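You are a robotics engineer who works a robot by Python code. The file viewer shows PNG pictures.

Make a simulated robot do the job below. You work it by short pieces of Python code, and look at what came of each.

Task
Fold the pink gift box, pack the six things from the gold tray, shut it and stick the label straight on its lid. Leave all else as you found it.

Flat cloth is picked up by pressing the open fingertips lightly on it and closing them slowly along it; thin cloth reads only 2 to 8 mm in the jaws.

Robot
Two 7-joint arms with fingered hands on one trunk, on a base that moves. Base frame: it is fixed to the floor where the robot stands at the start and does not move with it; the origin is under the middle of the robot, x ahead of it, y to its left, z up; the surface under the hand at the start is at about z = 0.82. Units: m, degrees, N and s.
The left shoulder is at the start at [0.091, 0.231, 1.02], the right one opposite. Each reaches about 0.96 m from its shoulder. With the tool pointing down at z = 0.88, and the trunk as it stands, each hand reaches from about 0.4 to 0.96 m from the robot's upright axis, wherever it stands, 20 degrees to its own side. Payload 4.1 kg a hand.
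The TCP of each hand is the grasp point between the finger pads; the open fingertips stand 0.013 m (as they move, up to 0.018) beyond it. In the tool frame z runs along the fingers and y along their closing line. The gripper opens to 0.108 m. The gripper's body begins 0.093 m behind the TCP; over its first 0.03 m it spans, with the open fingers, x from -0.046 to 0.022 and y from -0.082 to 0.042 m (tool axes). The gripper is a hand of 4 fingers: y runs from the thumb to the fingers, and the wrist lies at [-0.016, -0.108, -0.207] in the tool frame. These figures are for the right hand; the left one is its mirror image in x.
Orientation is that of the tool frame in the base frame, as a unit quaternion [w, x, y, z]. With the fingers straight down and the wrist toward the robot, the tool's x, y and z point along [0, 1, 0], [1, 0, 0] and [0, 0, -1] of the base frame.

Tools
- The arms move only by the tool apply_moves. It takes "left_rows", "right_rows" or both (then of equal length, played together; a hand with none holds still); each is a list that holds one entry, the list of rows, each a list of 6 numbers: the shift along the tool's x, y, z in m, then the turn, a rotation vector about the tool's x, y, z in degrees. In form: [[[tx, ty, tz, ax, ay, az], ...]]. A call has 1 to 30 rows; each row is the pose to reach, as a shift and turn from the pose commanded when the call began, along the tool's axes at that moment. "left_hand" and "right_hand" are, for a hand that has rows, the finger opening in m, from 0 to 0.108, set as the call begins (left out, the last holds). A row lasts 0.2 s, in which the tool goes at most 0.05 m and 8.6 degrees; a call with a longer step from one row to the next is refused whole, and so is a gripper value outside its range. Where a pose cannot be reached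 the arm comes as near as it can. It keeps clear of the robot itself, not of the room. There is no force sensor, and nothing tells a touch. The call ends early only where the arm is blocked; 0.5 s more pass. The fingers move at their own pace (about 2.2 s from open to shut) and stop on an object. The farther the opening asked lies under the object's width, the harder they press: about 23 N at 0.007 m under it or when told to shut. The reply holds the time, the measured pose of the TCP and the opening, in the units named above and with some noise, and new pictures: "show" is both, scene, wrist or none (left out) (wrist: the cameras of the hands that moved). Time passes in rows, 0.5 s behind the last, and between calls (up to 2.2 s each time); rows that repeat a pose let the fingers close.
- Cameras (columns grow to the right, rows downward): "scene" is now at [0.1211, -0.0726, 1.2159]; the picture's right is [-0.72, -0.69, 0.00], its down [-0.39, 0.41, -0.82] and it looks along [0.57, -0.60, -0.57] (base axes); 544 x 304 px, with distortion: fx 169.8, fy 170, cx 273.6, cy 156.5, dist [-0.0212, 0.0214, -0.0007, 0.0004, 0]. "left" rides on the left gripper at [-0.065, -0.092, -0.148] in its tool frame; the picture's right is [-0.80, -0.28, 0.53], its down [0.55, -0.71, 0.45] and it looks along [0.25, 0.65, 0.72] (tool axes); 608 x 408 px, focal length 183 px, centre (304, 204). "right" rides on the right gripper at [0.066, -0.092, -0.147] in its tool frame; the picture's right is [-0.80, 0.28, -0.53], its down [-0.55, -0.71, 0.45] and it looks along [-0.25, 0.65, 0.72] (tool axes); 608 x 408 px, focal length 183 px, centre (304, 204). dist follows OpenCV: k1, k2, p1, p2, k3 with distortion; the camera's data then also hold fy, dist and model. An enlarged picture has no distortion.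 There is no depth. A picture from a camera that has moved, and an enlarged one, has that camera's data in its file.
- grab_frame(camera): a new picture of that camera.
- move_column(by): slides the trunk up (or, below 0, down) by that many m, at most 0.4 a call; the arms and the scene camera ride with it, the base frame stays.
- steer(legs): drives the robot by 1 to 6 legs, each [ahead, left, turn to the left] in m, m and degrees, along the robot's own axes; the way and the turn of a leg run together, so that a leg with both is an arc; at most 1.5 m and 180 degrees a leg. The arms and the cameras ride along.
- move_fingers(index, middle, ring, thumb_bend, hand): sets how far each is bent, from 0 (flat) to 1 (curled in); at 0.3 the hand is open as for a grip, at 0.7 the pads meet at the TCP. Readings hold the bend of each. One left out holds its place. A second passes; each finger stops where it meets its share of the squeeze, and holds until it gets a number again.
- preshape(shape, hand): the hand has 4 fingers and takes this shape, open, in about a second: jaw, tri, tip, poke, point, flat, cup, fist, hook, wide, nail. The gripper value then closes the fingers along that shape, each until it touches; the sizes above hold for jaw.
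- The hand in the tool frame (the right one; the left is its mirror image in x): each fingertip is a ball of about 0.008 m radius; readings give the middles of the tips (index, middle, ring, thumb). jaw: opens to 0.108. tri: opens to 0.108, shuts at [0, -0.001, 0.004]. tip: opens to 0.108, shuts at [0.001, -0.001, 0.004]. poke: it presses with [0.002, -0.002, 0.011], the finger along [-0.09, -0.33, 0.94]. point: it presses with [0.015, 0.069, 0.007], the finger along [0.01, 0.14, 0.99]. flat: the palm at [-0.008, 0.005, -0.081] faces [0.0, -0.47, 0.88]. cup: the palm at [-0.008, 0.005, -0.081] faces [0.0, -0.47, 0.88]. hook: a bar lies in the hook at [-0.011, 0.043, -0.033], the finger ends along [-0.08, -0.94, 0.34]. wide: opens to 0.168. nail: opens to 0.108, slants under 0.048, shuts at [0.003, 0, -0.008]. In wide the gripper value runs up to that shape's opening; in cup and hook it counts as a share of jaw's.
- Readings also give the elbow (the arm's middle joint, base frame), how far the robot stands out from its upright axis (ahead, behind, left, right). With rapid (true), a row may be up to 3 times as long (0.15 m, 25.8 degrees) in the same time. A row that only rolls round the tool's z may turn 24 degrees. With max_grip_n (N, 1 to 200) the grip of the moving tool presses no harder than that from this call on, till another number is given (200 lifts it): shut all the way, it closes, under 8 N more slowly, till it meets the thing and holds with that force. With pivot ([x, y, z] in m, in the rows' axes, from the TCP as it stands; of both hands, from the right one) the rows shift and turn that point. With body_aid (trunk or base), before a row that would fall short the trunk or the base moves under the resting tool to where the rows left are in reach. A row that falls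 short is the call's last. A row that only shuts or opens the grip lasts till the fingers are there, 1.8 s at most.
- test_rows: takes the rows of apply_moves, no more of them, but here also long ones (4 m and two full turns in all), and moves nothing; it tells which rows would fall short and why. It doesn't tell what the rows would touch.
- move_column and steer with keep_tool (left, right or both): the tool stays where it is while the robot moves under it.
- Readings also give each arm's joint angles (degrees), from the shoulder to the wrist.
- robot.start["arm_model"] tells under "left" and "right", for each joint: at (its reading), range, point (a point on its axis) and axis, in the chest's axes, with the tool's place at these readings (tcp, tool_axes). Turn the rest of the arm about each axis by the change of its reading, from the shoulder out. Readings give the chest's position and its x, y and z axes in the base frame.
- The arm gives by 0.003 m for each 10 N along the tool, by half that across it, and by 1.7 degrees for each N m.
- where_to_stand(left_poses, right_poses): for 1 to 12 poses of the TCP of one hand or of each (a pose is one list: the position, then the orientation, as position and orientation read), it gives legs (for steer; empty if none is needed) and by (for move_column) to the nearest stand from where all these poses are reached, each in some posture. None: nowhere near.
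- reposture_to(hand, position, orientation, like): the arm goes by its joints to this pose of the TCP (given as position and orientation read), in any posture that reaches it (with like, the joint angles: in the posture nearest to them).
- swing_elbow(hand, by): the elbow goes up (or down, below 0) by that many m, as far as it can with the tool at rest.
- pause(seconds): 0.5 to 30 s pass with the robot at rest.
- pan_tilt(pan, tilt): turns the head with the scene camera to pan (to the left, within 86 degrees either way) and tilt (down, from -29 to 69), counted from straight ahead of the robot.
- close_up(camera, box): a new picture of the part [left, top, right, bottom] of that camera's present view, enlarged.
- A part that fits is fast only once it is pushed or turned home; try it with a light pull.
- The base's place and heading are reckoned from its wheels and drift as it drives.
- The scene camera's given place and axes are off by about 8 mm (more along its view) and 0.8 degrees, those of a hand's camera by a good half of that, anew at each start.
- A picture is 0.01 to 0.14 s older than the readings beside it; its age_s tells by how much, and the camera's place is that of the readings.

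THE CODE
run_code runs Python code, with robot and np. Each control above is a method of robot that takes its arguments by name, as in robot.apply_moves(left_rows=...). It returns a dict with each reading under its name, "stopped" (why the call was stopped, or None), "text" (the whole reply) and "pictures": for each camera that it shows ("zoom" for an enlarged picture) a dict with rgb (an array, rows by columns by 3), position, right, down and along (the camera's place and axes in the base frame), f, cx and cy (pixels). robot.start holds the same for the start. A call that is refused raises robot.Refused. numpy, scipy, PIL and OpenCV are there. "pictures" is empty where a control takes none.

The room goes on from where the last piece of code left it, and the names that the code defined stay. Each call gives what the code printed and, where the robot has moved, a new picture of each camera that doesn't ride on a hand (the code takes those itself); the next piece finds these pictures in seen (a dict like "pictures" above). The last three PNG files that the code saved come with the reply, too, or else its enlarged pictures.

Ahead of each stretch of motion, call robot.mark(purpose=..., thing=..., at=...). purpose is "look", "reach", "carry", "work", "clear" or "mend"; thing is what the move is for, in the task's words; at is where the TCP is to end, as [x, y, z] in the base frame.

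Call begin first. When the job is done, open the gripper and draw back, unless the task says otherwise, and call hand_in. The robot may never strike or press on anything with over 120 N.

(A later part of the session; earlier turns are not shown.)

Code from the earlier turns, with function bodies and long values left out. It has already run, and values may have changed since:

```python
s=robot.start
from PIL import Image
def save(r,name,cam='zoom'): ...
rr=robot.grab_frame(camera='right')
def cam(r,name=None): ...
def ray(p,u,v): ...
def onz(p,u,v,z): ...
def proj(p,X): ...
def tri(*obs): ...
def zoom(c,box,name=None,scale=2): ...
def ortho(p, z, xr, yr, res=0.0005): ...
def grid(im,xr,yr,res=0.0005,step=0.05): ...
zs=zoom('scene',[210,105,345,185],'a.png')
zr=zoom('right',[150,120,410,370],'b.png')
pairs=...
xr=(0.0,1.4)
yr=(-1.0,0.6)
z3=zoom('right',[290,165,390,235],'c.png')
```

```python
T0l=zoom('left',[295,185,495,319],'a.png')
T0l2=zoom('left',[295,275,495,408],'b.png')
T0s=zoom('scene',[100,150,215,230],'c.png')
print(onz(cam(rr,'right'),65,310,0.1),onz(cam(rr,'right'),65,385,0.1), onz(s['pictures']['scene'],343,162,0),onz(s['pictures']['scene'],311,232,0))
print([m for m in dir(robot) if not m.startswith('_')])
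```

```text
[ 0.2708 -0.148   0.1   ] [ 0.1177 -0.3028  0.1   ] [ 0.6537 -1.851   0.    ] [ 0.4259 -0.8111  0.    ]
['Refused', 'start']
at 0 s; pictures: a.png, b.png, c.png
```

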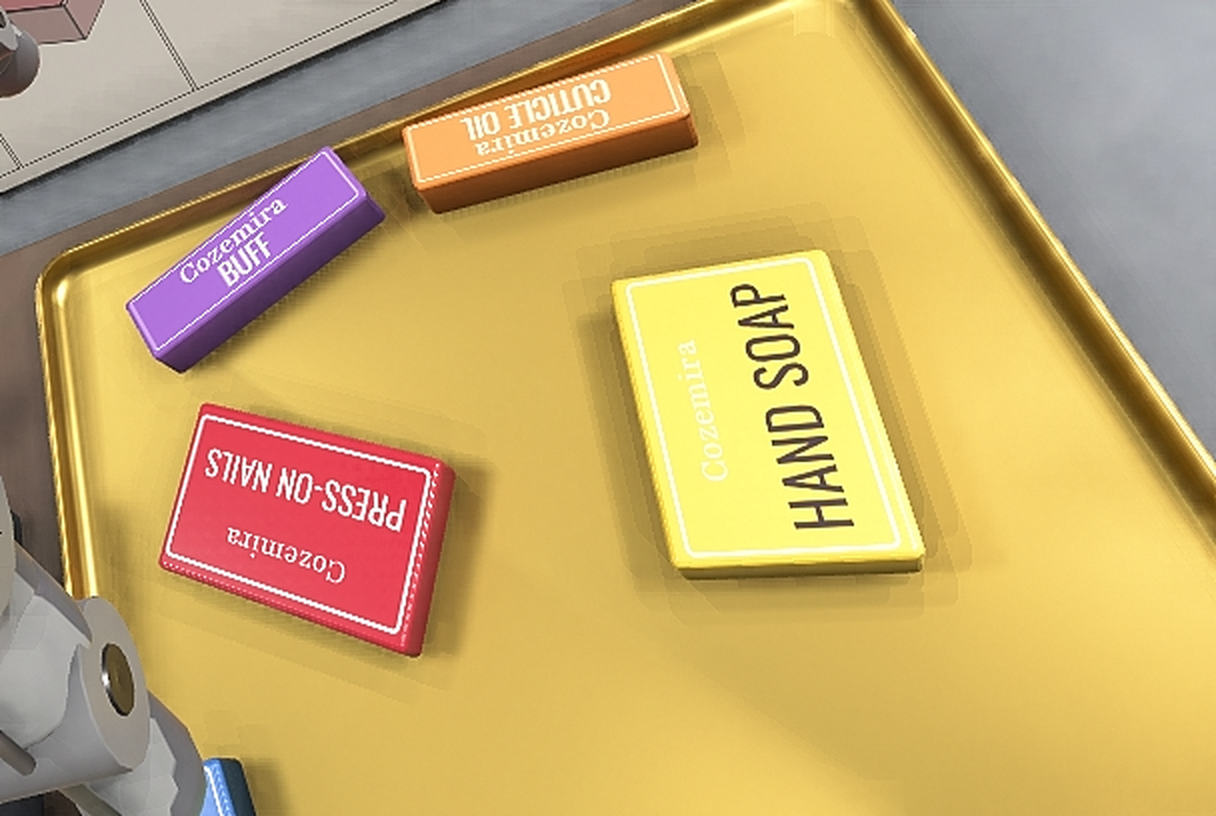

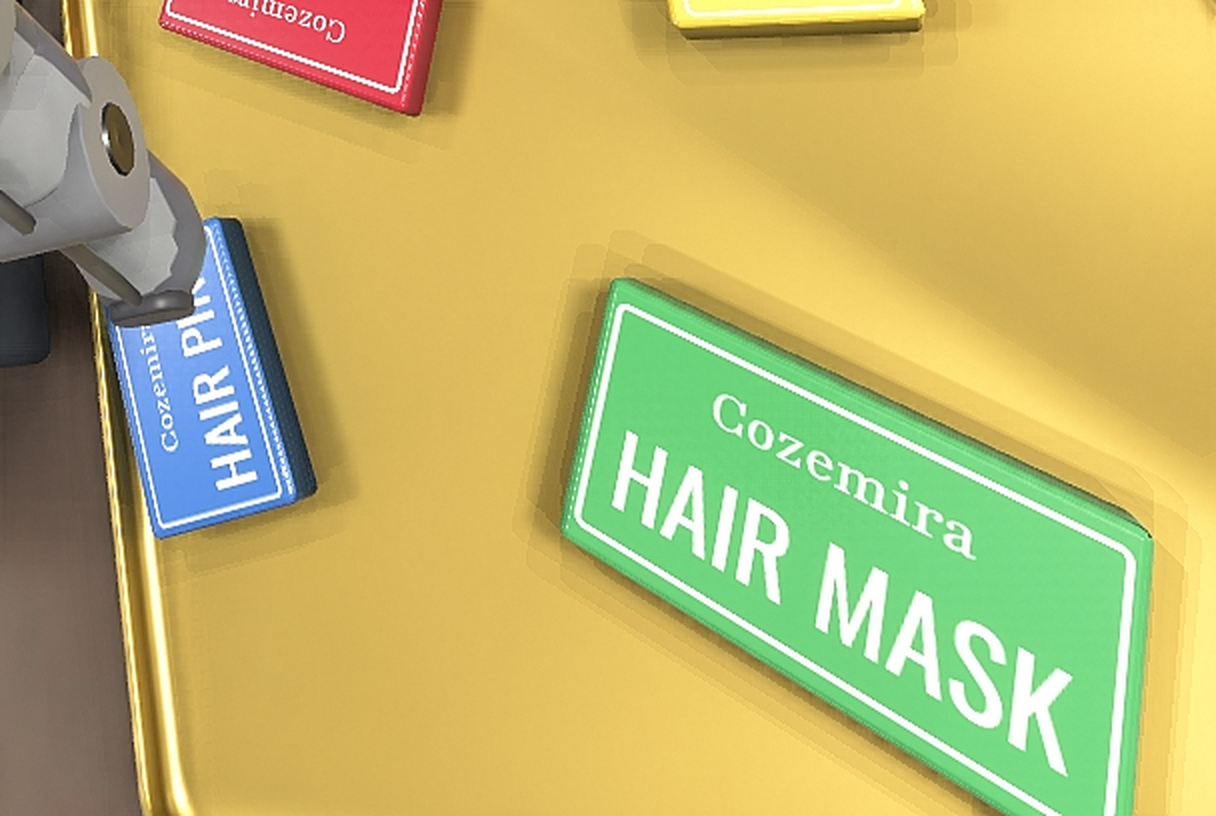

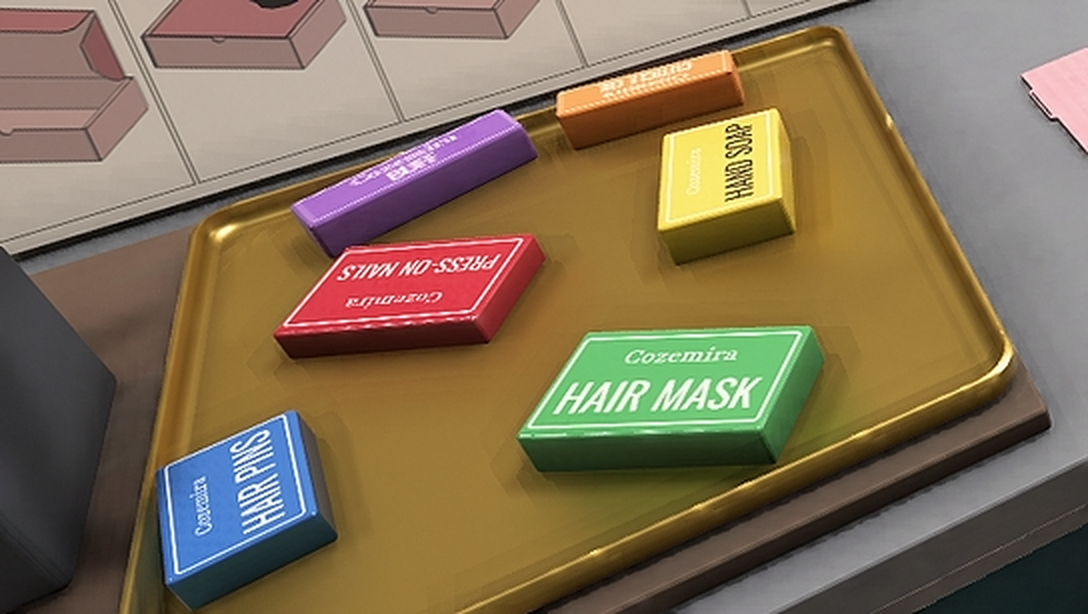

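```python
from scipy.spatial.transform import Rotation as Rot, Slerp
from scipy.optimize import least_squares
def t2(*obs,sc=2):
    return tri(*[(p,u/sc-.25,v/sc-.25) for p,u,v in obs])
items0={'yellow':[(T0l,612,283,663,137),(T0l,826,251,778,110),(T0l,924,555,783,199),(T0l,673,568,658,230)],
'red':[(T0l,203,404,347,247),(T0l,441,463,533,234),(T0l,408,647,478,316),(T0l,160,562,275,335)],
'green':[(T0l2,613,279,585,332),(T0l2,1153,537,815,326),(T0l2,561,530,517,433)],
'orange':[(T0l,402,127,556,94),(T0l,668,53,731,51),(T0l,692,112,739,70),(T0l,418,190,562,117)],
'purple':[(T0l,127,303,291,207),(T0l,329,147,499,109),(T0l,368,198,519,123),(T0l,159,361,309,229)],
'blue':[(T0l2,218,217,293,410),(T0l2,296,500,318,512),(T0l2,157,539,166,584)]}
IT={}
for k,L in items0.items():
    P=np.array([t2((p,a,b),(T0s,c,d))[0] for p,a,b,c,d in L]); IT[k]=P
    print(k,P.mean(0),[round(float(np.linalg.norm(P[i]-P[(i+1)%len(P)])),4) for i in range(len(P))],P[:,2])
print('yellow bottom',t2((T0l,920,572),(T0s,795,232)),t2((T0l,684,578),(T0s,674,264)))
print('orange bottom',t2((T0l,698,144),(T0s,744,103)),t2((T0l,434,213),(T0s,574,149)))
AM=s['arm_model']
def fk(h,q):
    m=AM[h]; R=np.eye(3); t=np.zeros(3); pts=[]
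    for i in range(7):
        a=np.array(m['axis'][i]);a=a/np.linalg.norm(a); p=np.array(m['point'][i])
        pts.append(R@p+t)
        Ri=Rot.from_rotvec(a*np.radians(q[i]-m['at'][i])).as_matrix()
        t=R@(p-Ri@p)+t; R=R@Ri
    return R@np.array(m['tcp'])+t, R@np.array(m['tool_axes']).T, np.array(pts)
def q2R(q): return Rot.from_quat([q[1],q[2],q[3],q[0]]).as_matrix()
def R2q(R):
    x=Rot.from_matrix(R).as_quat(); return [float(x[3]),float(x[0]),float(x[1]),float(x[2])]
for h in('left','right'):
    p,R,pts=fk(h,s[h+'_joint angles']); C=np.array(s['chest axes']).T
    print(C@p+s['chest position'],s[h+'_position'],np.linalg.norm(np.diff(pts,axis=0),axis=1))
```

```text
yellow [ 0.6565 -0.1742  0.8471] [0.0493, 0.0723, 0.0486, 0.0734] [0.8455 0.8459 0.848  0.8489]
red [ 0.6863 -0.0575  0.8407] [0.0759, 0.0487, 0.0769, 0.0495] [0.8401 0.8406 0.8419 0.8401]
green [ 0.5602 -0.106   0.8501] [0.0869, 0.0986, 0.0488] [0.8493 0.8498 0.8511]
orange [ 0.7549 -0.1773  0.8423] [0.0787, 0.0207, 0.0778, 0.0244] [0.8416 0.8421 0.8424 0.8429]
purple [ 0.7686 -0.0784  0.8427] [0.0866, 0.0273, 0.0861, 0.0262] [0.8417 0.8407 0.8452 0.8432]
blue [0.5985 0.0054 0.8448] [0.0608, 0.0392, 0.0719] [0.8433 0.8454 0.8457]
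yellow bottom (array([ 0.6132, -0.1826,  0.8296]), [0.0036, 0.0036]) (array([ 0.6321, -0.1383,  0.8291]), [0.0039, 0.0039])
orange bottom (array([ 0.7317, -0.2096,  0.8242]), [0.0027, 0.0027]) (array([ 0.7559, -0.1366,  0.8238]), [0.0042, 0.0042])
[ 0.6662 -0.074   1.0209] [0.6698, -0.0759, 1.018] [0.0736 0.1148 0.2699 0.1103 0.2337 0.055 ]
[ 0.44   -0.5058  0.9902] [0.4442, -0.5094, 0.9881] [0.0735 0.1149 0.2699 0.1103 0.2337 0.055 ]
at 0 s; pictures: none, as the robot has not moved
```

```python
LOG=[]
def brief(r):
    LOG.append({k:v for k,v in r.items() if k not in('pictures',)})
    global S; S=r
    print('t',r['clock'],'stopped',r['stopped'])
    for h in('left','right'):
        print(' ',h,r[h+'_position'],r[h+'_orientation'],'w',r[h+'_grip_width'],r[h+'_shape'],r[h+'_bend'],'q',r[h+'_joint angles'],'elb',r[h+'_elbow'])
robot.mark(purpose='reach',thing='pink gift box',at=[0.60,-0.667,1.218])
r=robot.move_column(by=0.2); brief(r)
r=robot.steer(legs=[[-0.016,-0.494,-8.8]]); brief(r)
r=robot.pan_tilt(pan=0,tilt=48); brief(r); print(r['text'])
```

```text
t 3.0 stopped None
  left [0.6712, -0.0751, 1.2185] [-0.001, 0.706, 0.708, 0.0] w 0.1077 jaw [0.3, 0.3, 0.3, 0.3] q [106.9, 29.7, -63.7, 69.4, -108.7, 90.8, -119.3] elb [0.4493, 0.2474, 1.3523]
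  right [0.4446, -0.5087, 1.1864] [-0.002, 0.707, 0.707, 0.0] w 0.1076 jaw [0.3, 0.3, 0.3, 0.3] q [21.3, 147.1, -46.8, 113.3, -20.3, 30.4, 148.5] elb [0.0163, -0.4658, 1.4925]
t 6.6 stopped None
  left [0.5953, -0.6796, 1.218] [-0.002, 0.76, 0.65, 0.0] w 0.1077 jaw [0.3, 0.3, 0.3, 0.3] q [106.9, 29.7, -63.7, 69.3, -108.7, 90.8, -119.3] elb [0.4282, -0.3236, 1.3546]
  right [0.3034, -1.071, 1.1855] [-0.001, 0.761, 0.649, 0.001] w 0.1076 jaw [0.3, 0.3, 0.3, 0.3] q [21.3, 147.1, -46.8, 113.3, -20.3, 30.5, 148.5] elb [-0.112, -0.9648, 1.4953]
t 8.2 stopped None
  left [0.5948, -0.6782, 1.2191] [-0.002, 0.76, 0.65, 0.0] w 0.1077 jaw [0.3, 0.3, 0.3, 0.3] q [106.9, 29.8, -63.7, 69.4, -108.7, 90.8, -119.3] elb [0.4266, -0.3244, 1.3519]
  right [0.3045, -1.0709, 1.187] [-0.001, 0.761, 0.649, 0.0] w 0.1076 jaw [0.3, 0.3, 0.3, 0.3] q [21.3, 147.2, -46.8, 113.3, -20.3, 30.5, 148.5] elb [-0.1148, -0.9606, 1.4947]
clock: 8.2
left_position: [0.5948, -0.6782, 1.2191]
left_orientation: [-0.002, 0.76, 0.65, 0.0]
left_grip_width: 0.1077
left_shape: jaw
left_bend: [0.3, 0.3, 0.3, 0.3]
left_fingertips: [[-0.0092, 0.0611, 0.0034], [0.0102, 0.0628, 0.004], [0.0276, 0.0624, 0.0005], [0.0067, -0.0611, 0.0028]]
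left_joint angles: [106.9, 29.8, -63.7, 69.4, -108.7, 90.8, -119.3]
left_elbow: [0.4266, -0.3244, 1.3519]
right_position: [0.3045, -1.0709, 1.187]
right_orientation: [-0.001, 0.761, 0.649, 0.0]
right_grip_width: 0.1076
right_shape: jaw
right_bend: [0.3, 0.3, 0.3, 0.3]
right_fingertips: [[0.0085, 0.0616, 0.0042], [-0.01, 0.0618, 0.0041], [-0.0282, 0.0623, -0.0002], [-0.0068, -0.0607, 0.0022]]
right_joint angles: [21.3, 147.2, -46.8, 113.3, -20.3, 30.5, 148.5]
right_elbow: [-0.1148, -0.9606, 1.4947]
trunk travel left (down, up): [-0.698, 0.242]
robot x, y, heading: [-0.0511, -0.4975, -8.7]
stands out: [0.752, 0.289, 0.32, 0.637]
chest position: [-0.0514, -0.5012, 1.1907]
chest axes: [[0.9876, -0.1569, -0.0033], [0.1569, 0.9876, 0.0019], [0.003, -0.0024, 1.0]]
head pan, tilt: [0.0, 48.1]
at 8 s; pictures: scene
```

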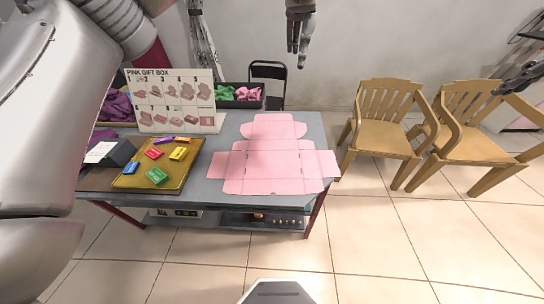

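```python
g=robot.grab_frame(camera='left'); print(g.keys()); print(g['text'][:600])
G1l=g['pictures']['left']; G1r=robot.grab_frame(camera='right')['pictures']['right']
Image.fromarray(np.hstack([G1l['rgb'],G1r['rgb']])).save('b.png')
Z1s=zoom('scene',[190,108,355,201],'a.png')
Z1c=zoom('scene',[118,62,228,140],'c.png')
```

```text
dict_keys(['stopped', 'text', 'taken', 'pictures'])
taken
at 8 s; pictures: b.png, a.png, c.png
```

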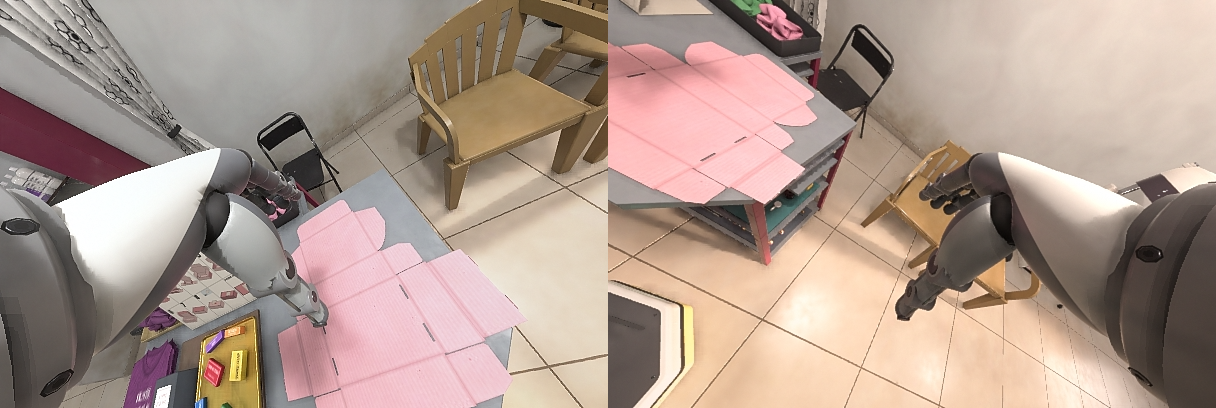

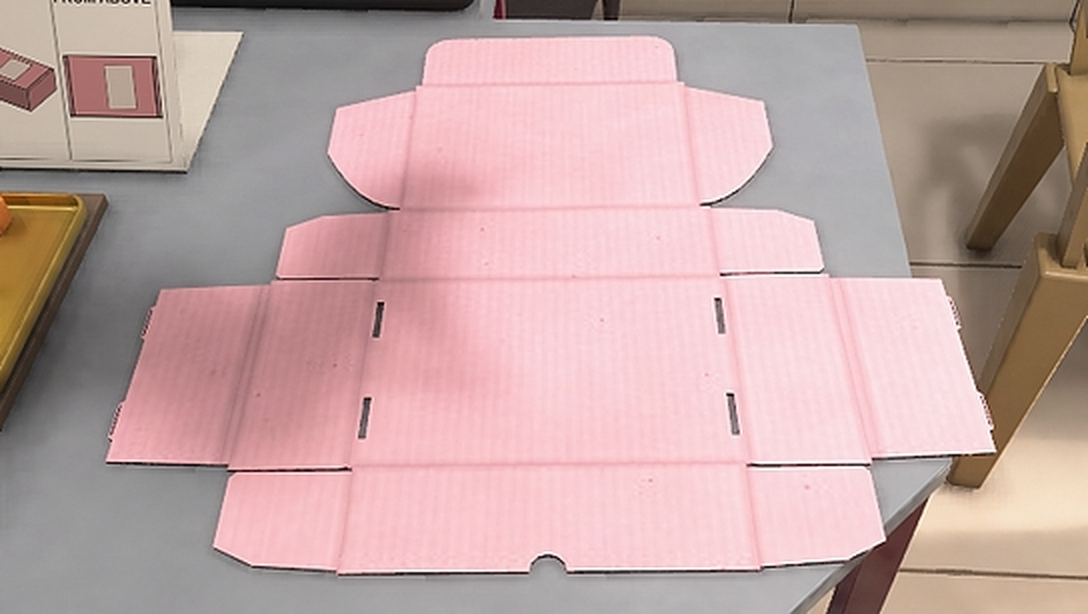

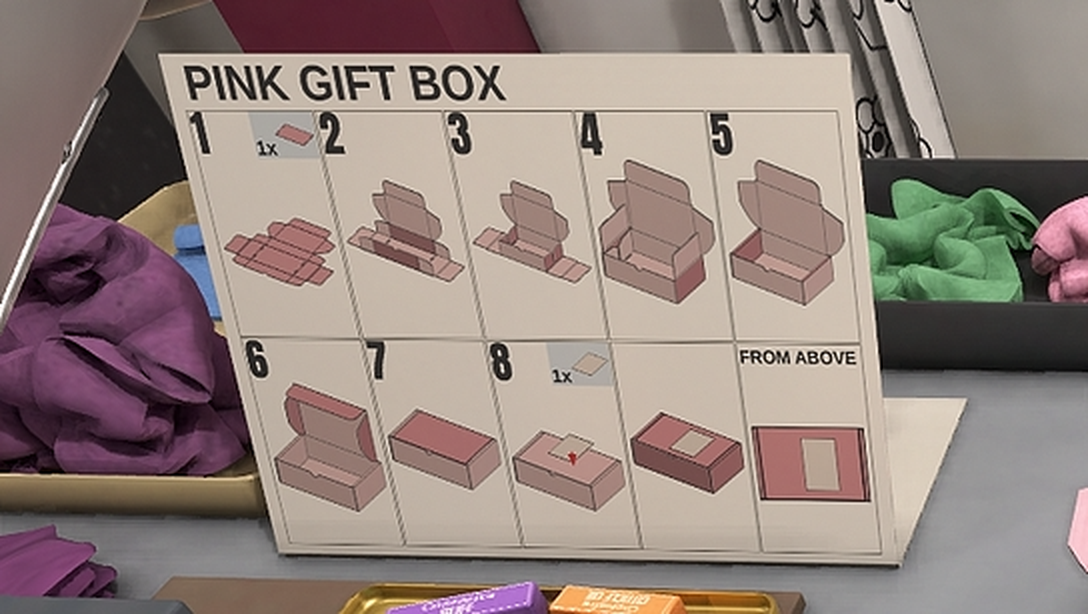

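```python
Zc=zoom('scene',[172,100,222,135],'c.png')
Z1l=zoom('left',[255,190,545,408],'a.png')
Z1r=zoom('right',[0,35,250,210],'b.png')
```

```text
at 8 s; pictures: c.png, a.png, b.png
```

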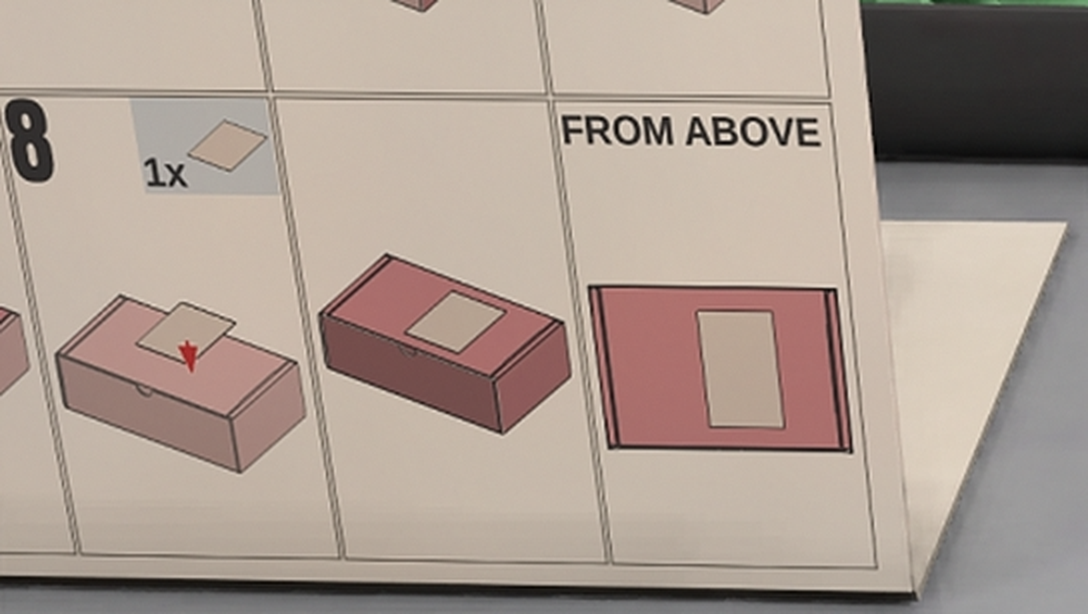

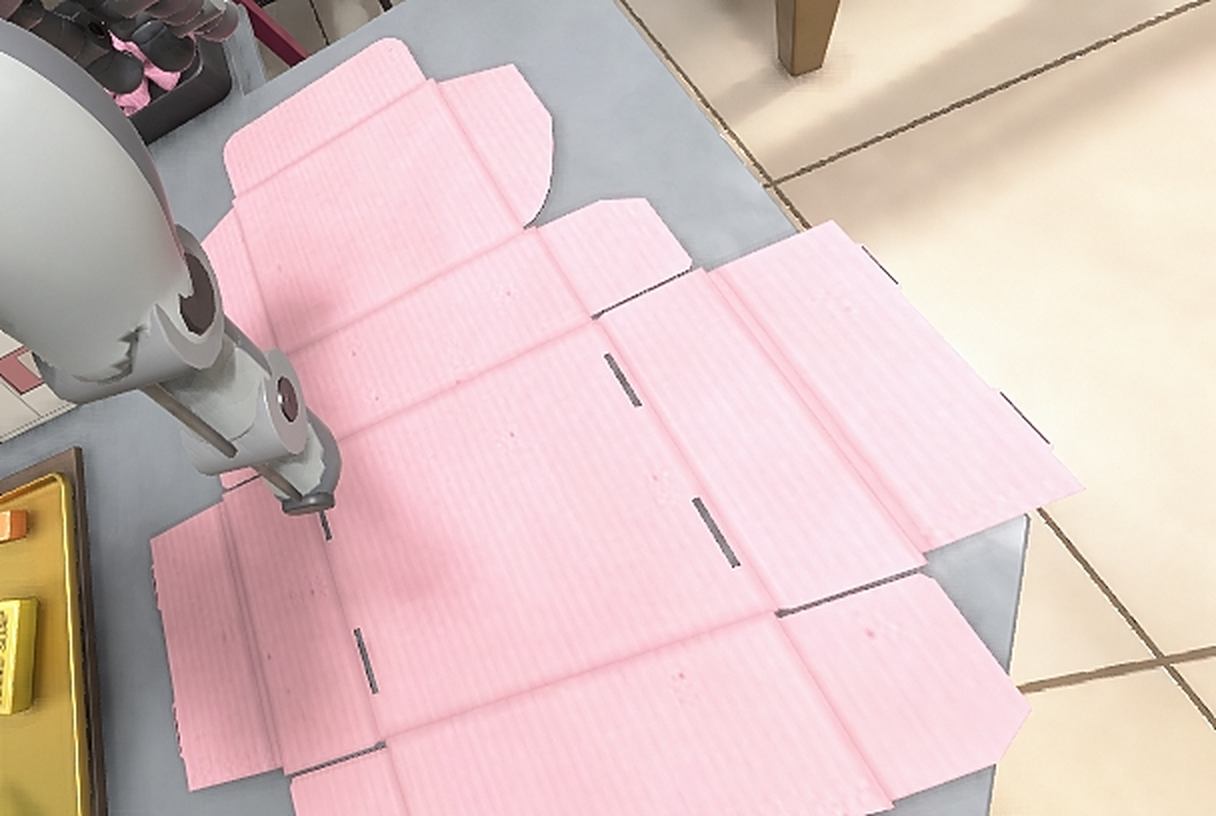

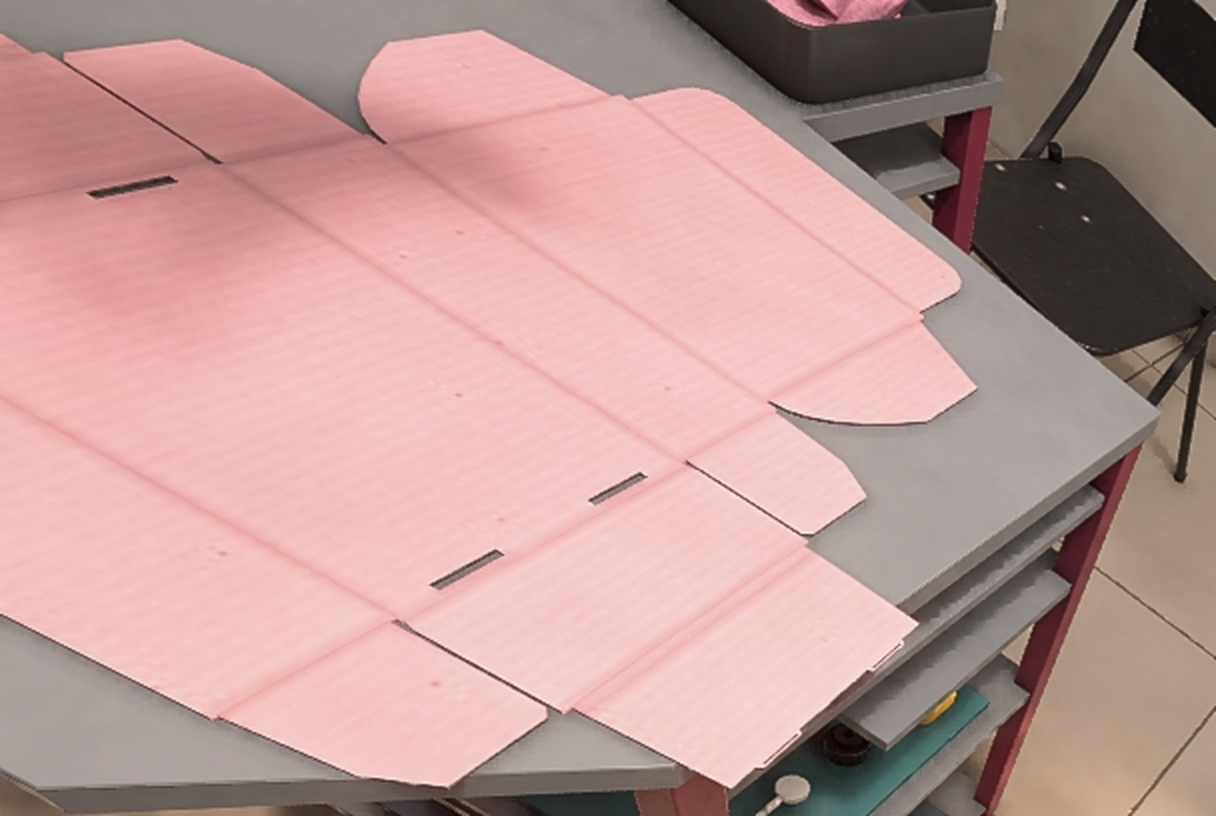

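```python
OBS=[]  # (view,camname,epoch,feature,side,u,v)
def add(p,c,ep,d):
    for k,(a,b) in d.items(): OBS.append((p,c,ep,k,a/2-.25,b/2-.25))
add(Z1s,'scene',1,{'ifL':(107,462),'ifR':(997,453),'ibL':(160,290),'ibR':(941,279),'s1L':(363,438),'s2L':(368,398),'s3L':(376,337),'s4L':(381,302),'s1R':(735,434),'s2R':(730,393),'s3R':(722,333),'s4R':(718,298),'lfL':(336,107),'lfR':(764,100),'fwL':(338,572),'fwR':(762,568),'eaL':(214,548),'eaR':(886,541),'p1_':(807,487),'p2_':(650,481),'p3_':(602,320),'p4_':(483,230)})
add(Z1l,'left',1,{'ifL':(190,791),'ifR':(1085,489),'ibL':(151,542),'ibR':(832,220),'s1L':(375,693),'s2L':(357,629),'s1R':(737,567),'s2R':(696,499),'s3R':(638,406),'s4R':(607,354),'lfR':(513,65),'fwR':(893,808),'eaR':(1031,708),'p1_':(870,634),'p2_':(682,676),'p3_':(512,435),'p4_':(353,354)})
add(Z1r,'right',1,{'ibR':(918,623),'ifR':(730,788),'s3L':(89,195),'s4L':(175,179),'s1R':(434,587),'s2R':(501,552),'s3R':(591,502),'s4R':(645,475),'lfL':(481,30),'lfR':(977,388),'fwR':(216,720),'eaR':(448,788),'p1_':(435,684),'p2_':(223,553),'p3_':(459,395),'p4_':(459,233)})
add(zs,'scene',0,{'ifL':(232,568),'ibL':(103,420),'s1L':(494,425),'s2L':(458,398),'s3L':(405,357),'s4L':(375,333),'fwL':(608,521),'fwR':(936,349),'ifR':(988,219),'lfL':(123,228),'s1R':(805,283),'s2R':(768,264),'s3R':(708,233),'s4R':(676,216),'eaL':(454,568),'p1_':(899,289),'p3_':(600,264),'p4_':(405,251)})
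add(zr,'right',0,{'ifL':(227,149),'ibL':(432,44),'s1L':(495,330),'s2L':(527,292),'s3L':(575,241),'s4L':(599,215),'fwL':(357,465),'fwR':(748,753),'ifR':(966,740),'lfL':(673,42),'eaL':(251,334),'p1_':(823,678),'p3_':(752,376),'ibR':(983,531)})
F0={'if':(-.073,.278),'ib':(.073,.278),'s1':(-.056,.12),'s2':(-.025,.12),'s3':(.025,.12),'s4':(.056,.12),'lf':(.285,.18),'fw':(-.15,.123),'ea':(-.135,.197),'p1':(-.095,-.16),'p2':(-.09,-.06),'p3':(.04,-.04),'p4':(.13,.06)}
FK_=list(F0)
CAMS=['scene','left','right']
def corr(p,e):
    M=np.stack([p['right'],p['down'],p['along']],1).astype(float)
    U,_,V=np.linalg.svd(M);M=U@V
    M2=M@Rot.from_rotvec(e[:3]).as_matrix()
    q=dict(p); q['right'],q['down'],q['along']=M2.T; q['position']=np.array(p['position'])+M@e[3:6]; return q
def Rz(a): return Rot.from_euler('z',a,degrees=True).as_matrix()
def Ry(a): return Rot.from_euler('y',a,degrees=True).as_matrix()
def Rx(a): return Rot.from_euler('x',a,degrees=True).as_matrix()
# fingertips seen by own camera / scene at the start
def tipw(r,h,i): return np.array(r[h+'_position'])+q2R(r[h+'_orientation'])@np.array(r[h+'_fingertips'][i])
TIPS=[(z3,'right',tipw(s,'right',1),460,458,6),(z3,'right',tipw(s,'right',2),615,520,6),(zs,'scene',tipw(s,'right',3),808,160,4),(zs,'scene',tipw(s,'right',0),562,103,4)]
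def resid(x):
    E={c:x[6*i:6*i+6] for i,c in enumerate(CAMS)}
    B=[x[18:21],x[21:24]]; z=x[24]; F=x[25:].reshape(-1,2); out=[]
    cache={}
    for p,c,ep,k,u,v in OBS:
        if id(p) not in cache: cache[id(p)]=corr(p,E[c])
        f=F[FK_.index(k[:2])]; X=Rz(B[ep][2])@np.array([f[0],f[1]*(-1 if k[2]=='R' else 1),0])+[B[ep][0],B[ep][1],z]
        out+=list((proj(cache[id(p)],X)[0]-[u,v])/0.8)
    for p,c,X,u,v,sg in TIPS: out+=list((proj(corr(p,E[c]),X)[0]-[u/2,v/2])/sg)
    for c in CAMS:
        k=1 if c=='scene' else .55
        out+=list(E[c][:3]/np.radians(.55*k))+list(E[c][3:]/(.0055*k))
    out+=list((B[0]-B[1])/[.006,.006,.4])+[(F[0,0]+F[1,0])/1e-4,(z-.822)/.005]
    return np.array(out)
x0=np.r_[np.zeros(18),.55,-.585,-8.8,.55,-.585,-8.8,.822,np.array([F0[k] for k in FK_]).ravel()]
sol=least_squares(resid,x0,x_scale='jac'); x=sol.x
sd=np.sqrt(np.diag(np.linalg.inv(sol.jac.T@sol.jac)))
print('rms',np.sqrt(np.mean(sol.fun[:2*len(OBS)]**2)),sol.fun[2*len(OBS):])
for i,c in enumerate(CAMS): print(c,np.degrees(x[6*i:6*i+3]),x[6*i+3:6*i+6])
print(x[18:25],sd[18:25])
for k,f in zip(FK_,x[25:].reshape(-1,2)): print(k,f)
CE={c:x[6*i:6*i+6].copy() for i,c in enumerate(CAMS)}
```

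```text
rms 0.49565942981829564 [-0.1582 -0.6205 -0.2196  0.1429  0.067   0.3948  0.5113  0.1926 -0.0656 -1.2176  1.5654 -0.3913  0.066  -0.295  -0.692  -0.9462 -0.7584  0.3934 -0.2543
  0.7139 -1.3504 -0.5998 -0.0244 -1.1684 -0.1762 -0.747   0.5088  0.6847  0.4962  0.      0.0451]
scene [-0.0361 -0.6697  0.861 ] [-0.0022  0.0004 -0.0016]
left [-0.2093 -0.2862 -0.2294] [ 0.0012 -0.0008  0.0022]
right [-0.4085 -0.1814 -0.0074] [-0.0035 -0.0005 -0.0023]
[ 0.5508 -0.578  -9.12    0.5477 -0.5821 -9.3185  0.8222] [0.0016 0.0012 0.1327 0.001  0.001  0.1297 0.0018]
if [-0.0736  0.2752]
ib [0.0736 0.2755]
s1 [-0.0582  0.1171]
s2 [-0.0257  0.1176]
s3 [0.026  0.1175]
s4 [0.0589 0.1175]
lf [0.2796 0.1768]
fw [-0.1523  0.1213]
ea [-0.1349  0.1958]
p1 [-0.098  -0.1556]
p2 [-0.092  -0.0618]
p3 [ 0.0392 -0.0364]
p4 [0.1307 0.0496]
at 8 s; pictures: none, as the robot has not moved
```

```python
WO=np.array([0.5477,-0.5821,0.82]); WR=Rz(-9.32)
def toW(X): return (np.array(X,float)-WO)@WR
def toB(X): return np.array(X,float)@WR.T+WO
def camW(p,c):
    q=corr(p,CE[c]); q['position']=toW(q['position'])
    for k in('right','down','along'): q[k]=q[k]@WR
    q['cam']=c; return q
def Z(c,box,name=None,scale=2): return camW(zoom(c,box,name,scale),c)
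def G(c,name=None,scale=2):
    p=robot.grab_frame(camera=c)['pictures'][c]
    if name: im=Image.fromarray(p['rgb']); im.resize((im.width*scale,im.height*scale),Image.LANCZOS).save(name)
    return camW(p,c)
xr=(-0.2,0.42);yr=(-0.32,0.32)
Image.fromarray(grid(ortho(camW(Z1s,'scene'),0.0022,xr,yr),xr,yr)).save('a.png')
xr=(-0.18,0.38);yr=(-0.30,0.0)
Image.fromarray(grid(ortho(camW(Z1l,'left'),0.0022,xr,yr,0.0004),xr,yr,0.0004,0.02)).save('b.png')
print(toW(S['chest position']),toW(S['left_position']),toW(S['right_position']),toW(cam(seen,'scene')['position']))
```

```text
[-0.6043 -0.0172  0.3707] [ 0.062  -0.0872  0.3991] [-0.1608 -0.5217  0.367 ] [-0.4679 -0.0165  0.5721]
at 8 s; pictures: a.png, b.png
```

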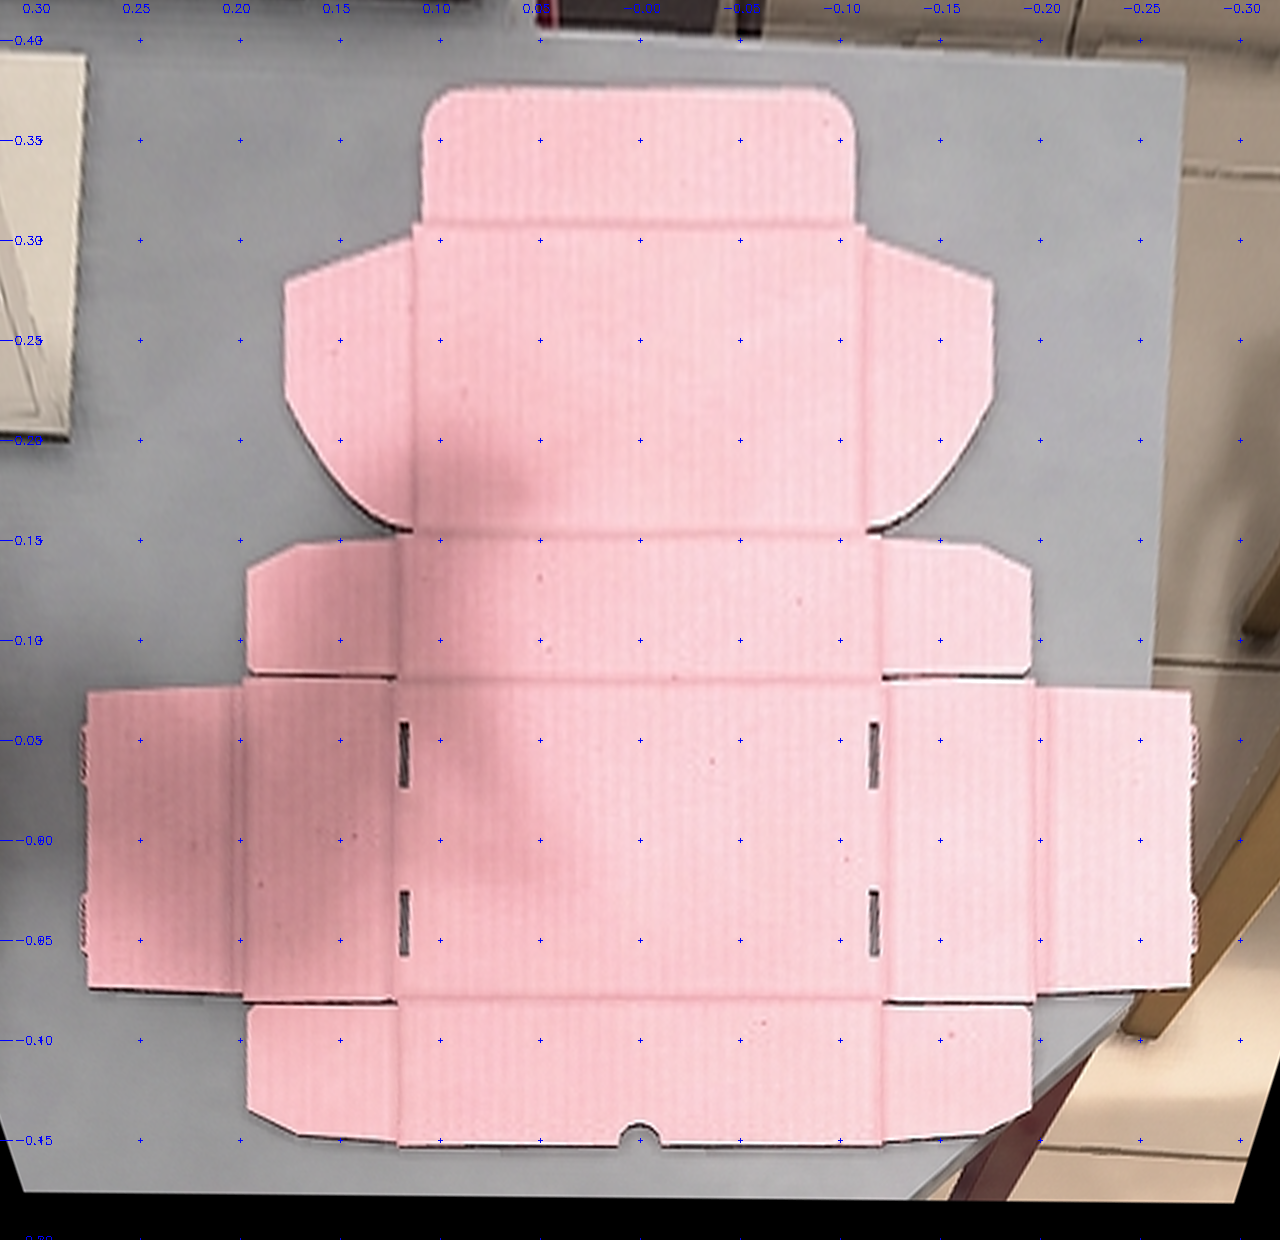

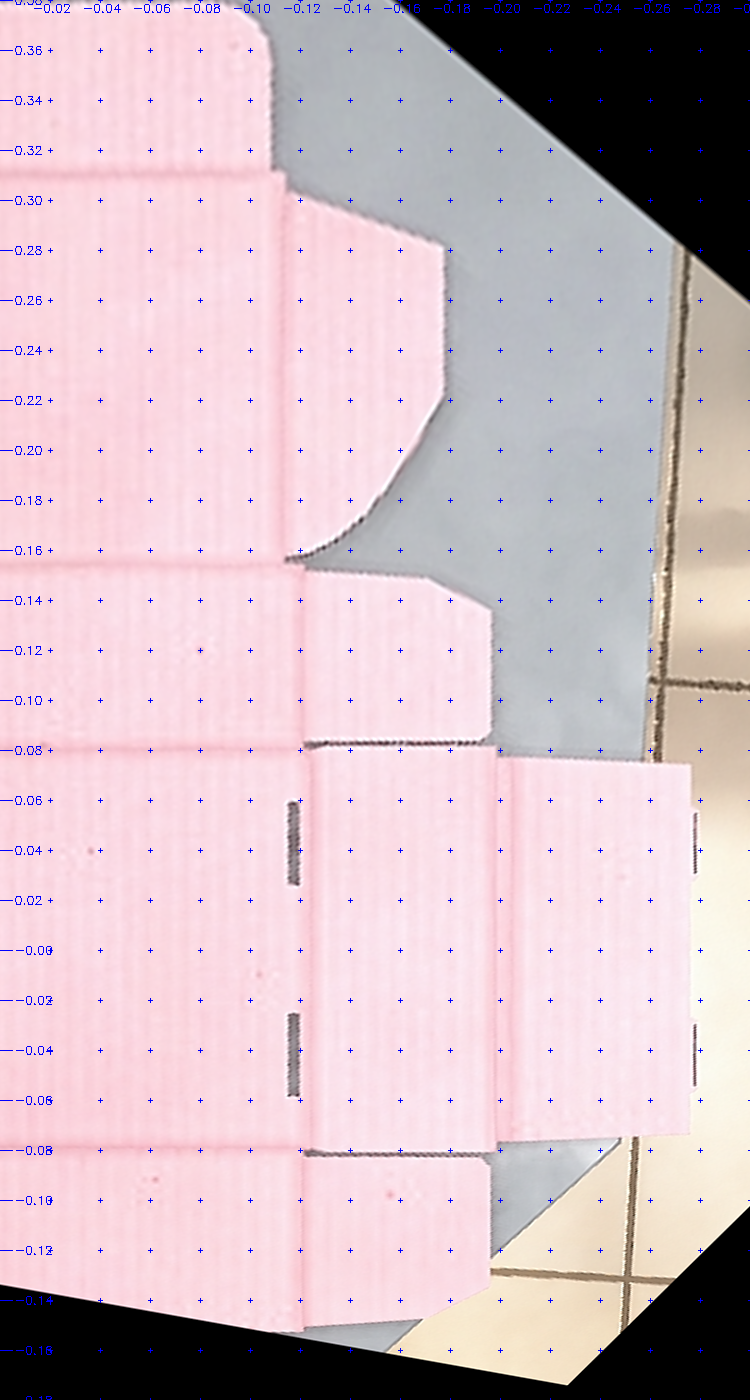

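```python
R0=np.array([[0,1,0],[1,0,0],[0,0,-1]],float).T
def O(yaw=0,pitch=0,roll=0): return Rz(yaw)@Rx(roll)@Ry(-pitch)@R0
def ypr(R):
    a=Rot.from_matrix(R@R0.T).as_euler('ZXY',degrees=True); return np.round([a[0],-a[2],a[1]],1)
def meas(h,r=None):
    r=r or S; return toW(r[h+'_position']),WR.T@q2R(r[h+'_orientation'])
CMD={}
for h in('left','right'):
    ms=[meas(h,r) for r in LOG[-2:]]
    CMD[h]=(np.mean([m[0] for m in ms],0),Rot.from_matrix([m[1] for m in ms]).mean().as_matrix())
def ang(A,B): return np.degrees(Rot.from_matrix(A.T@B).magnitude())
def lerp(a,b,t):
    rv=Rot.from_matrix(a[1].T@b[1]).as_rotvec()
    return (np.array(a[0])*(1-t)+np.array(b[0])*t, a[1]@Rot.from_rotvec(rv*t).as_matrix())
def seg(start,wps,v=0.035,w=7.5):
    """wps: (p,R[,v]) ; straight pieces, one pose a row"""
    out=[];a=start
    for b in wps:
        vv=b[2] if len(b)>2 else v
        b=(np.array(b[0],float),b[1])
        n=max(1,int(np.ceil(max(np.linalg.norm(b[0]-a[0])/vv,ang(a[1],b[1])/w)-1e-6)))
        out+=[lerp(a,b,(i+1)/n) for i in range(n)];a=b
    return out
def flow(start,wps,v=0.04,w=7.5,n=None,blend=0.5,ease=True):
    """rounded corners, eased start and stop"""
    P=[start]+[(np.array(b[0],float),b[1]) for b in wps]
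    d=[max(np.linalg.norm(b[0]-a[0])/v,ang(a[1],b[1])/w,1e-6) for a,b in zip(P,P[1:])]
    dense=[P[0]]
    for i in range(len(d)):
        a,b=P[i],P[i+1]
        t0=0 if i==0 else blend*min(d[i-1],d[i])/d[i]
        t1=1 if i==len(d)-1 else 1-blend*min(d[i],d[i+1])/d[i]
        dense+=[lerp(a,b,t) for t in np.linspace(t0,t1,12)[1:]]
        if i<len(d)-1:
            A=lerp(a,b,t1);C=lerp(b,P[i+2],blend*min(d[i],d[i+1])/d[i+1])
            dense+=[lerp(lerp(A,b,t),lerp(b,C,t),t) for t in np.linspace(0,1,12)[1:]]
    c=np.r_[0,np.cumsum([max(np.linalg.norm(b[0]-a[0])/v,ang(a[1],b[1])/w)+1e-9 for a,b in zip(dense,dense[1:])])]
    N=max(int(np.ceil(c[-1]+(1.3 if ease else 0))),n or 1)
    wt=np.ones(N)
    if ease and N>=3: wt[0]=.55;wt[-1]=.35;wt[-2]=.8
    out=[]
    for t in np.cumsum(wt)/wt.sum()*c[-1]:
        i=min(np.searchsorted(c,t,side='right')-1,len(dense)-2); out.append(lerp(dense[i],dense[i+1],min(1,(t-c[i])/(c[i+1]-c[i]))))
    return out
def rows(h,poses,base=None):
    p0,Rr=base or CMD[h]
    return [[[float(a) for a in np.r_[Rr.T@(p-p0),np.degrees(Rot.from_matrix(Rr.T@R).as_rotvec())]] for p,R in poses]]
def pad(L,R):
    if L and R:
        n=max(len(L),len(R)); L=L+[L[-1]]*(n-len(L)); R=R+[R[-1]]*(n-len(R))
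    return L,R
def test(L=None,R=None):
    L,R=pad(L,R); kw={}
    if L: kw['left_rows']=rows('left',L)
    if R: kw['right_rows']=rows('right',R)
    r=robot.test_rows(**kw); print(r['text']); return r
def tipsW(h):
    p,R=meas(h); return p+np.array(S[h+'_fingertips'])@R.T
def rep(r,hs=('left','right')):
    global S; S=r; LOG.append({k:v for k,v in r.items() if k!='pictures'})
    print('t',r['clock'],'stopped',r['stopped'],'chest z',r['chest position'][2])
    extra=[l for l in r['text'].split('\n') if l.split(':')[0] not in r]
    if extra: print('  !!',extra)
    for h in hs:
        p,R=meas(h)
        print(' ',h[0],p,ypr(R),'err mm',np.round((p-CMD[h][0])*1000,1),'deg %.1f'%ang(R,CMD[h][1]),'w',r[h+'_grip_width'],r[h+'_shape'],r[h+'_bend'])
        print('     tips',r[h+'_fingertips'],'q',r[h+'_joint angles'],'elb',np.round(toW(r[h+'_elbow']),2))
def sync(h,g=1.0): CMD[h]=lerp(CMD[h],meas(h),g)
def go(L=None,R=None,lw=None,rw=None,quiet=False,**kw):
    L,R=pad(L,R); n=len(L or R)
    for i in range(0,n,30):
        k=dict(kw)
        if L:
            k['left_rows']=rows('left',L[i:i+30])
            if lw is not None and i==0: k['left_hand']=lw
        if R:
            k['right_rows']=rows('right',R[i:i+30])
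            if rw is not None and i==0: k['right_hand']=rw
        r=robot.apply_moves(**k)
        if L: CMD['left']=L[i:i+30][-1]
        if R: CMD['right']=R[i:i+30][-1]
        rep(r,() if quiet and not r['stopped'] else ('left','right'))
        if r['stopped']: raise RuntimeError('stopped: '+str(r['stopped']))
    return r
def mark(purpose,thing,at): robot.mark(purpose=purpose,thing=thing,at=[round(float(a),4) for a in toB(at)])
print(CMD['left'][0],ypr(CMD['left'][1]),CMD['right'][0],ypr(CMD['right'][1]))
Lp=flow(CMD['left'],[((0.02,0.05,0.16),O(-35)),((0.01,0.06,0.035),O(-45))])
Rp=flow(CMD['right'],[((-0.15,-0.12,0.14),O(0)),((-0.14,-0.075,0.04),O(0))])
print(len(Lp),len(Rp)); t=test(Lp,Rp); print(t.keys())
for nm,p,R in [('lid a',(0.24,-0.155,0.0),O(-90)),('lid b',(0.19,-0.14,0.0),O(-90)),('lid c',(0.225,-0.16,0.0),O(-45)),('lid d',(0.19,-0.14,0.0),O(-120))]:
    print(nm); test(None,[(np.array(p),R)])
```

```text
[ 0.0624 -0.0879  0.3986] [ 0.4 -0.2  0.1] [-0.1614 -0.5219  0.3663] [ 0.2 -0.1  0.1]
12 16
right hand would fall short: row 4, 5, 6, 7, 8, 9, 10, 11, 12, 13, 14, 15, 16 (row 4: joint 2, 7 at its end (1 is at the shoulder); short by 0.03 m and 1.0 degrees; another posture of the arm reaches the last pose; with body_aid the robot looks for a place from which the rows are in reach)
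left fingertips at the last pose, as now bent (base frame): [[0.596, -0.578, 0.852], [0.612, -0.568, 0.852], [0.626, -0.557, 0.856], [0.538, -0.47, 0.853]]
right fingertips at the last pose, as now bent (base frame): [[0.457, -0.632, 0.858], [0.455, -0.651, 0.858], [0.452, -0.669, 0.862], [0.334, -0.628, 0.86]]
dict_keys(['stopped', 'text', 'right hand would fall short', 'left fingertips at the last pose, as now bent (base frame)', 'right fingertips at the last pose, as now bent (base frame)', 'pictures'])
lid a
right hand would fall short: row 1 (row 1: joint 2, 7 at its end (1 is at the shoulder); short by 0.595 m and 82.0 degrees; no clear posture reaches the last pose from here; it does with the base 0.2 m ahead and 0.0 to the left; with body_aid the robot looks for a place from which the rows are in reach)
right fingertips at the last pose, as now bent (base frame): [[0.757, -0.833, 0.818], [0.738, -0.831, 0.818], [0.72, -0.828, 0.822], [0.761, -0.71, 0.82]]
lid b
right hand would fall short: row 1 (row 1: joint 2, 7 at its end (1 is at the shoulder); short by 0.575 m and 82.0 degrees; the last pose is in reach with the trunk moved by -0.1 m; with body_aid the robot looks for a place from which the rows are in reach)
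right fingertips at the last pose, as now bent (base frame): [[0.71, -0.81, 0.818], [0.691, -0.808, 0.818], [0.673, -0.805, 0.822], [0.714, -0.687, 0.82]]
lid c
right hand would fall short: row 1 (row 1: joint 2, 7 at its end (1 is at the shoulder); short by 0.546 m and 39.0 degrees; another posture of the arm reaches the last pose; with body_aid the robot looks for a place from which the rows are in reach)
right fingertips at the last pose, as now bent (base frame): [[0.785, -0.818, 0.818], [0.77, -0.83, 0.818], [0.756, -0.841, 0.822], [0.701, -0.728, 0.82]]
lid d
right hand would fall short: row 1 (row 1: joint 2, 7 at its end (1 is at the shoulder); short by 0.59 m and 112.0 degrees; no clear posture reaches the last pose from here; it does with the base 0.2 m ahead and 0.0 to the left; with body_aid the robot looks for a place from which the rows are in reach)
right fingertips at the last pose, as now bent (base frame): [[0.679, -0.801, 0.818], [0.664, -0.79, 0.818], [0.65, -0.779, 0.822], [0.744, -0.697, 0.82]]
at 8 s; pictures: scene
```

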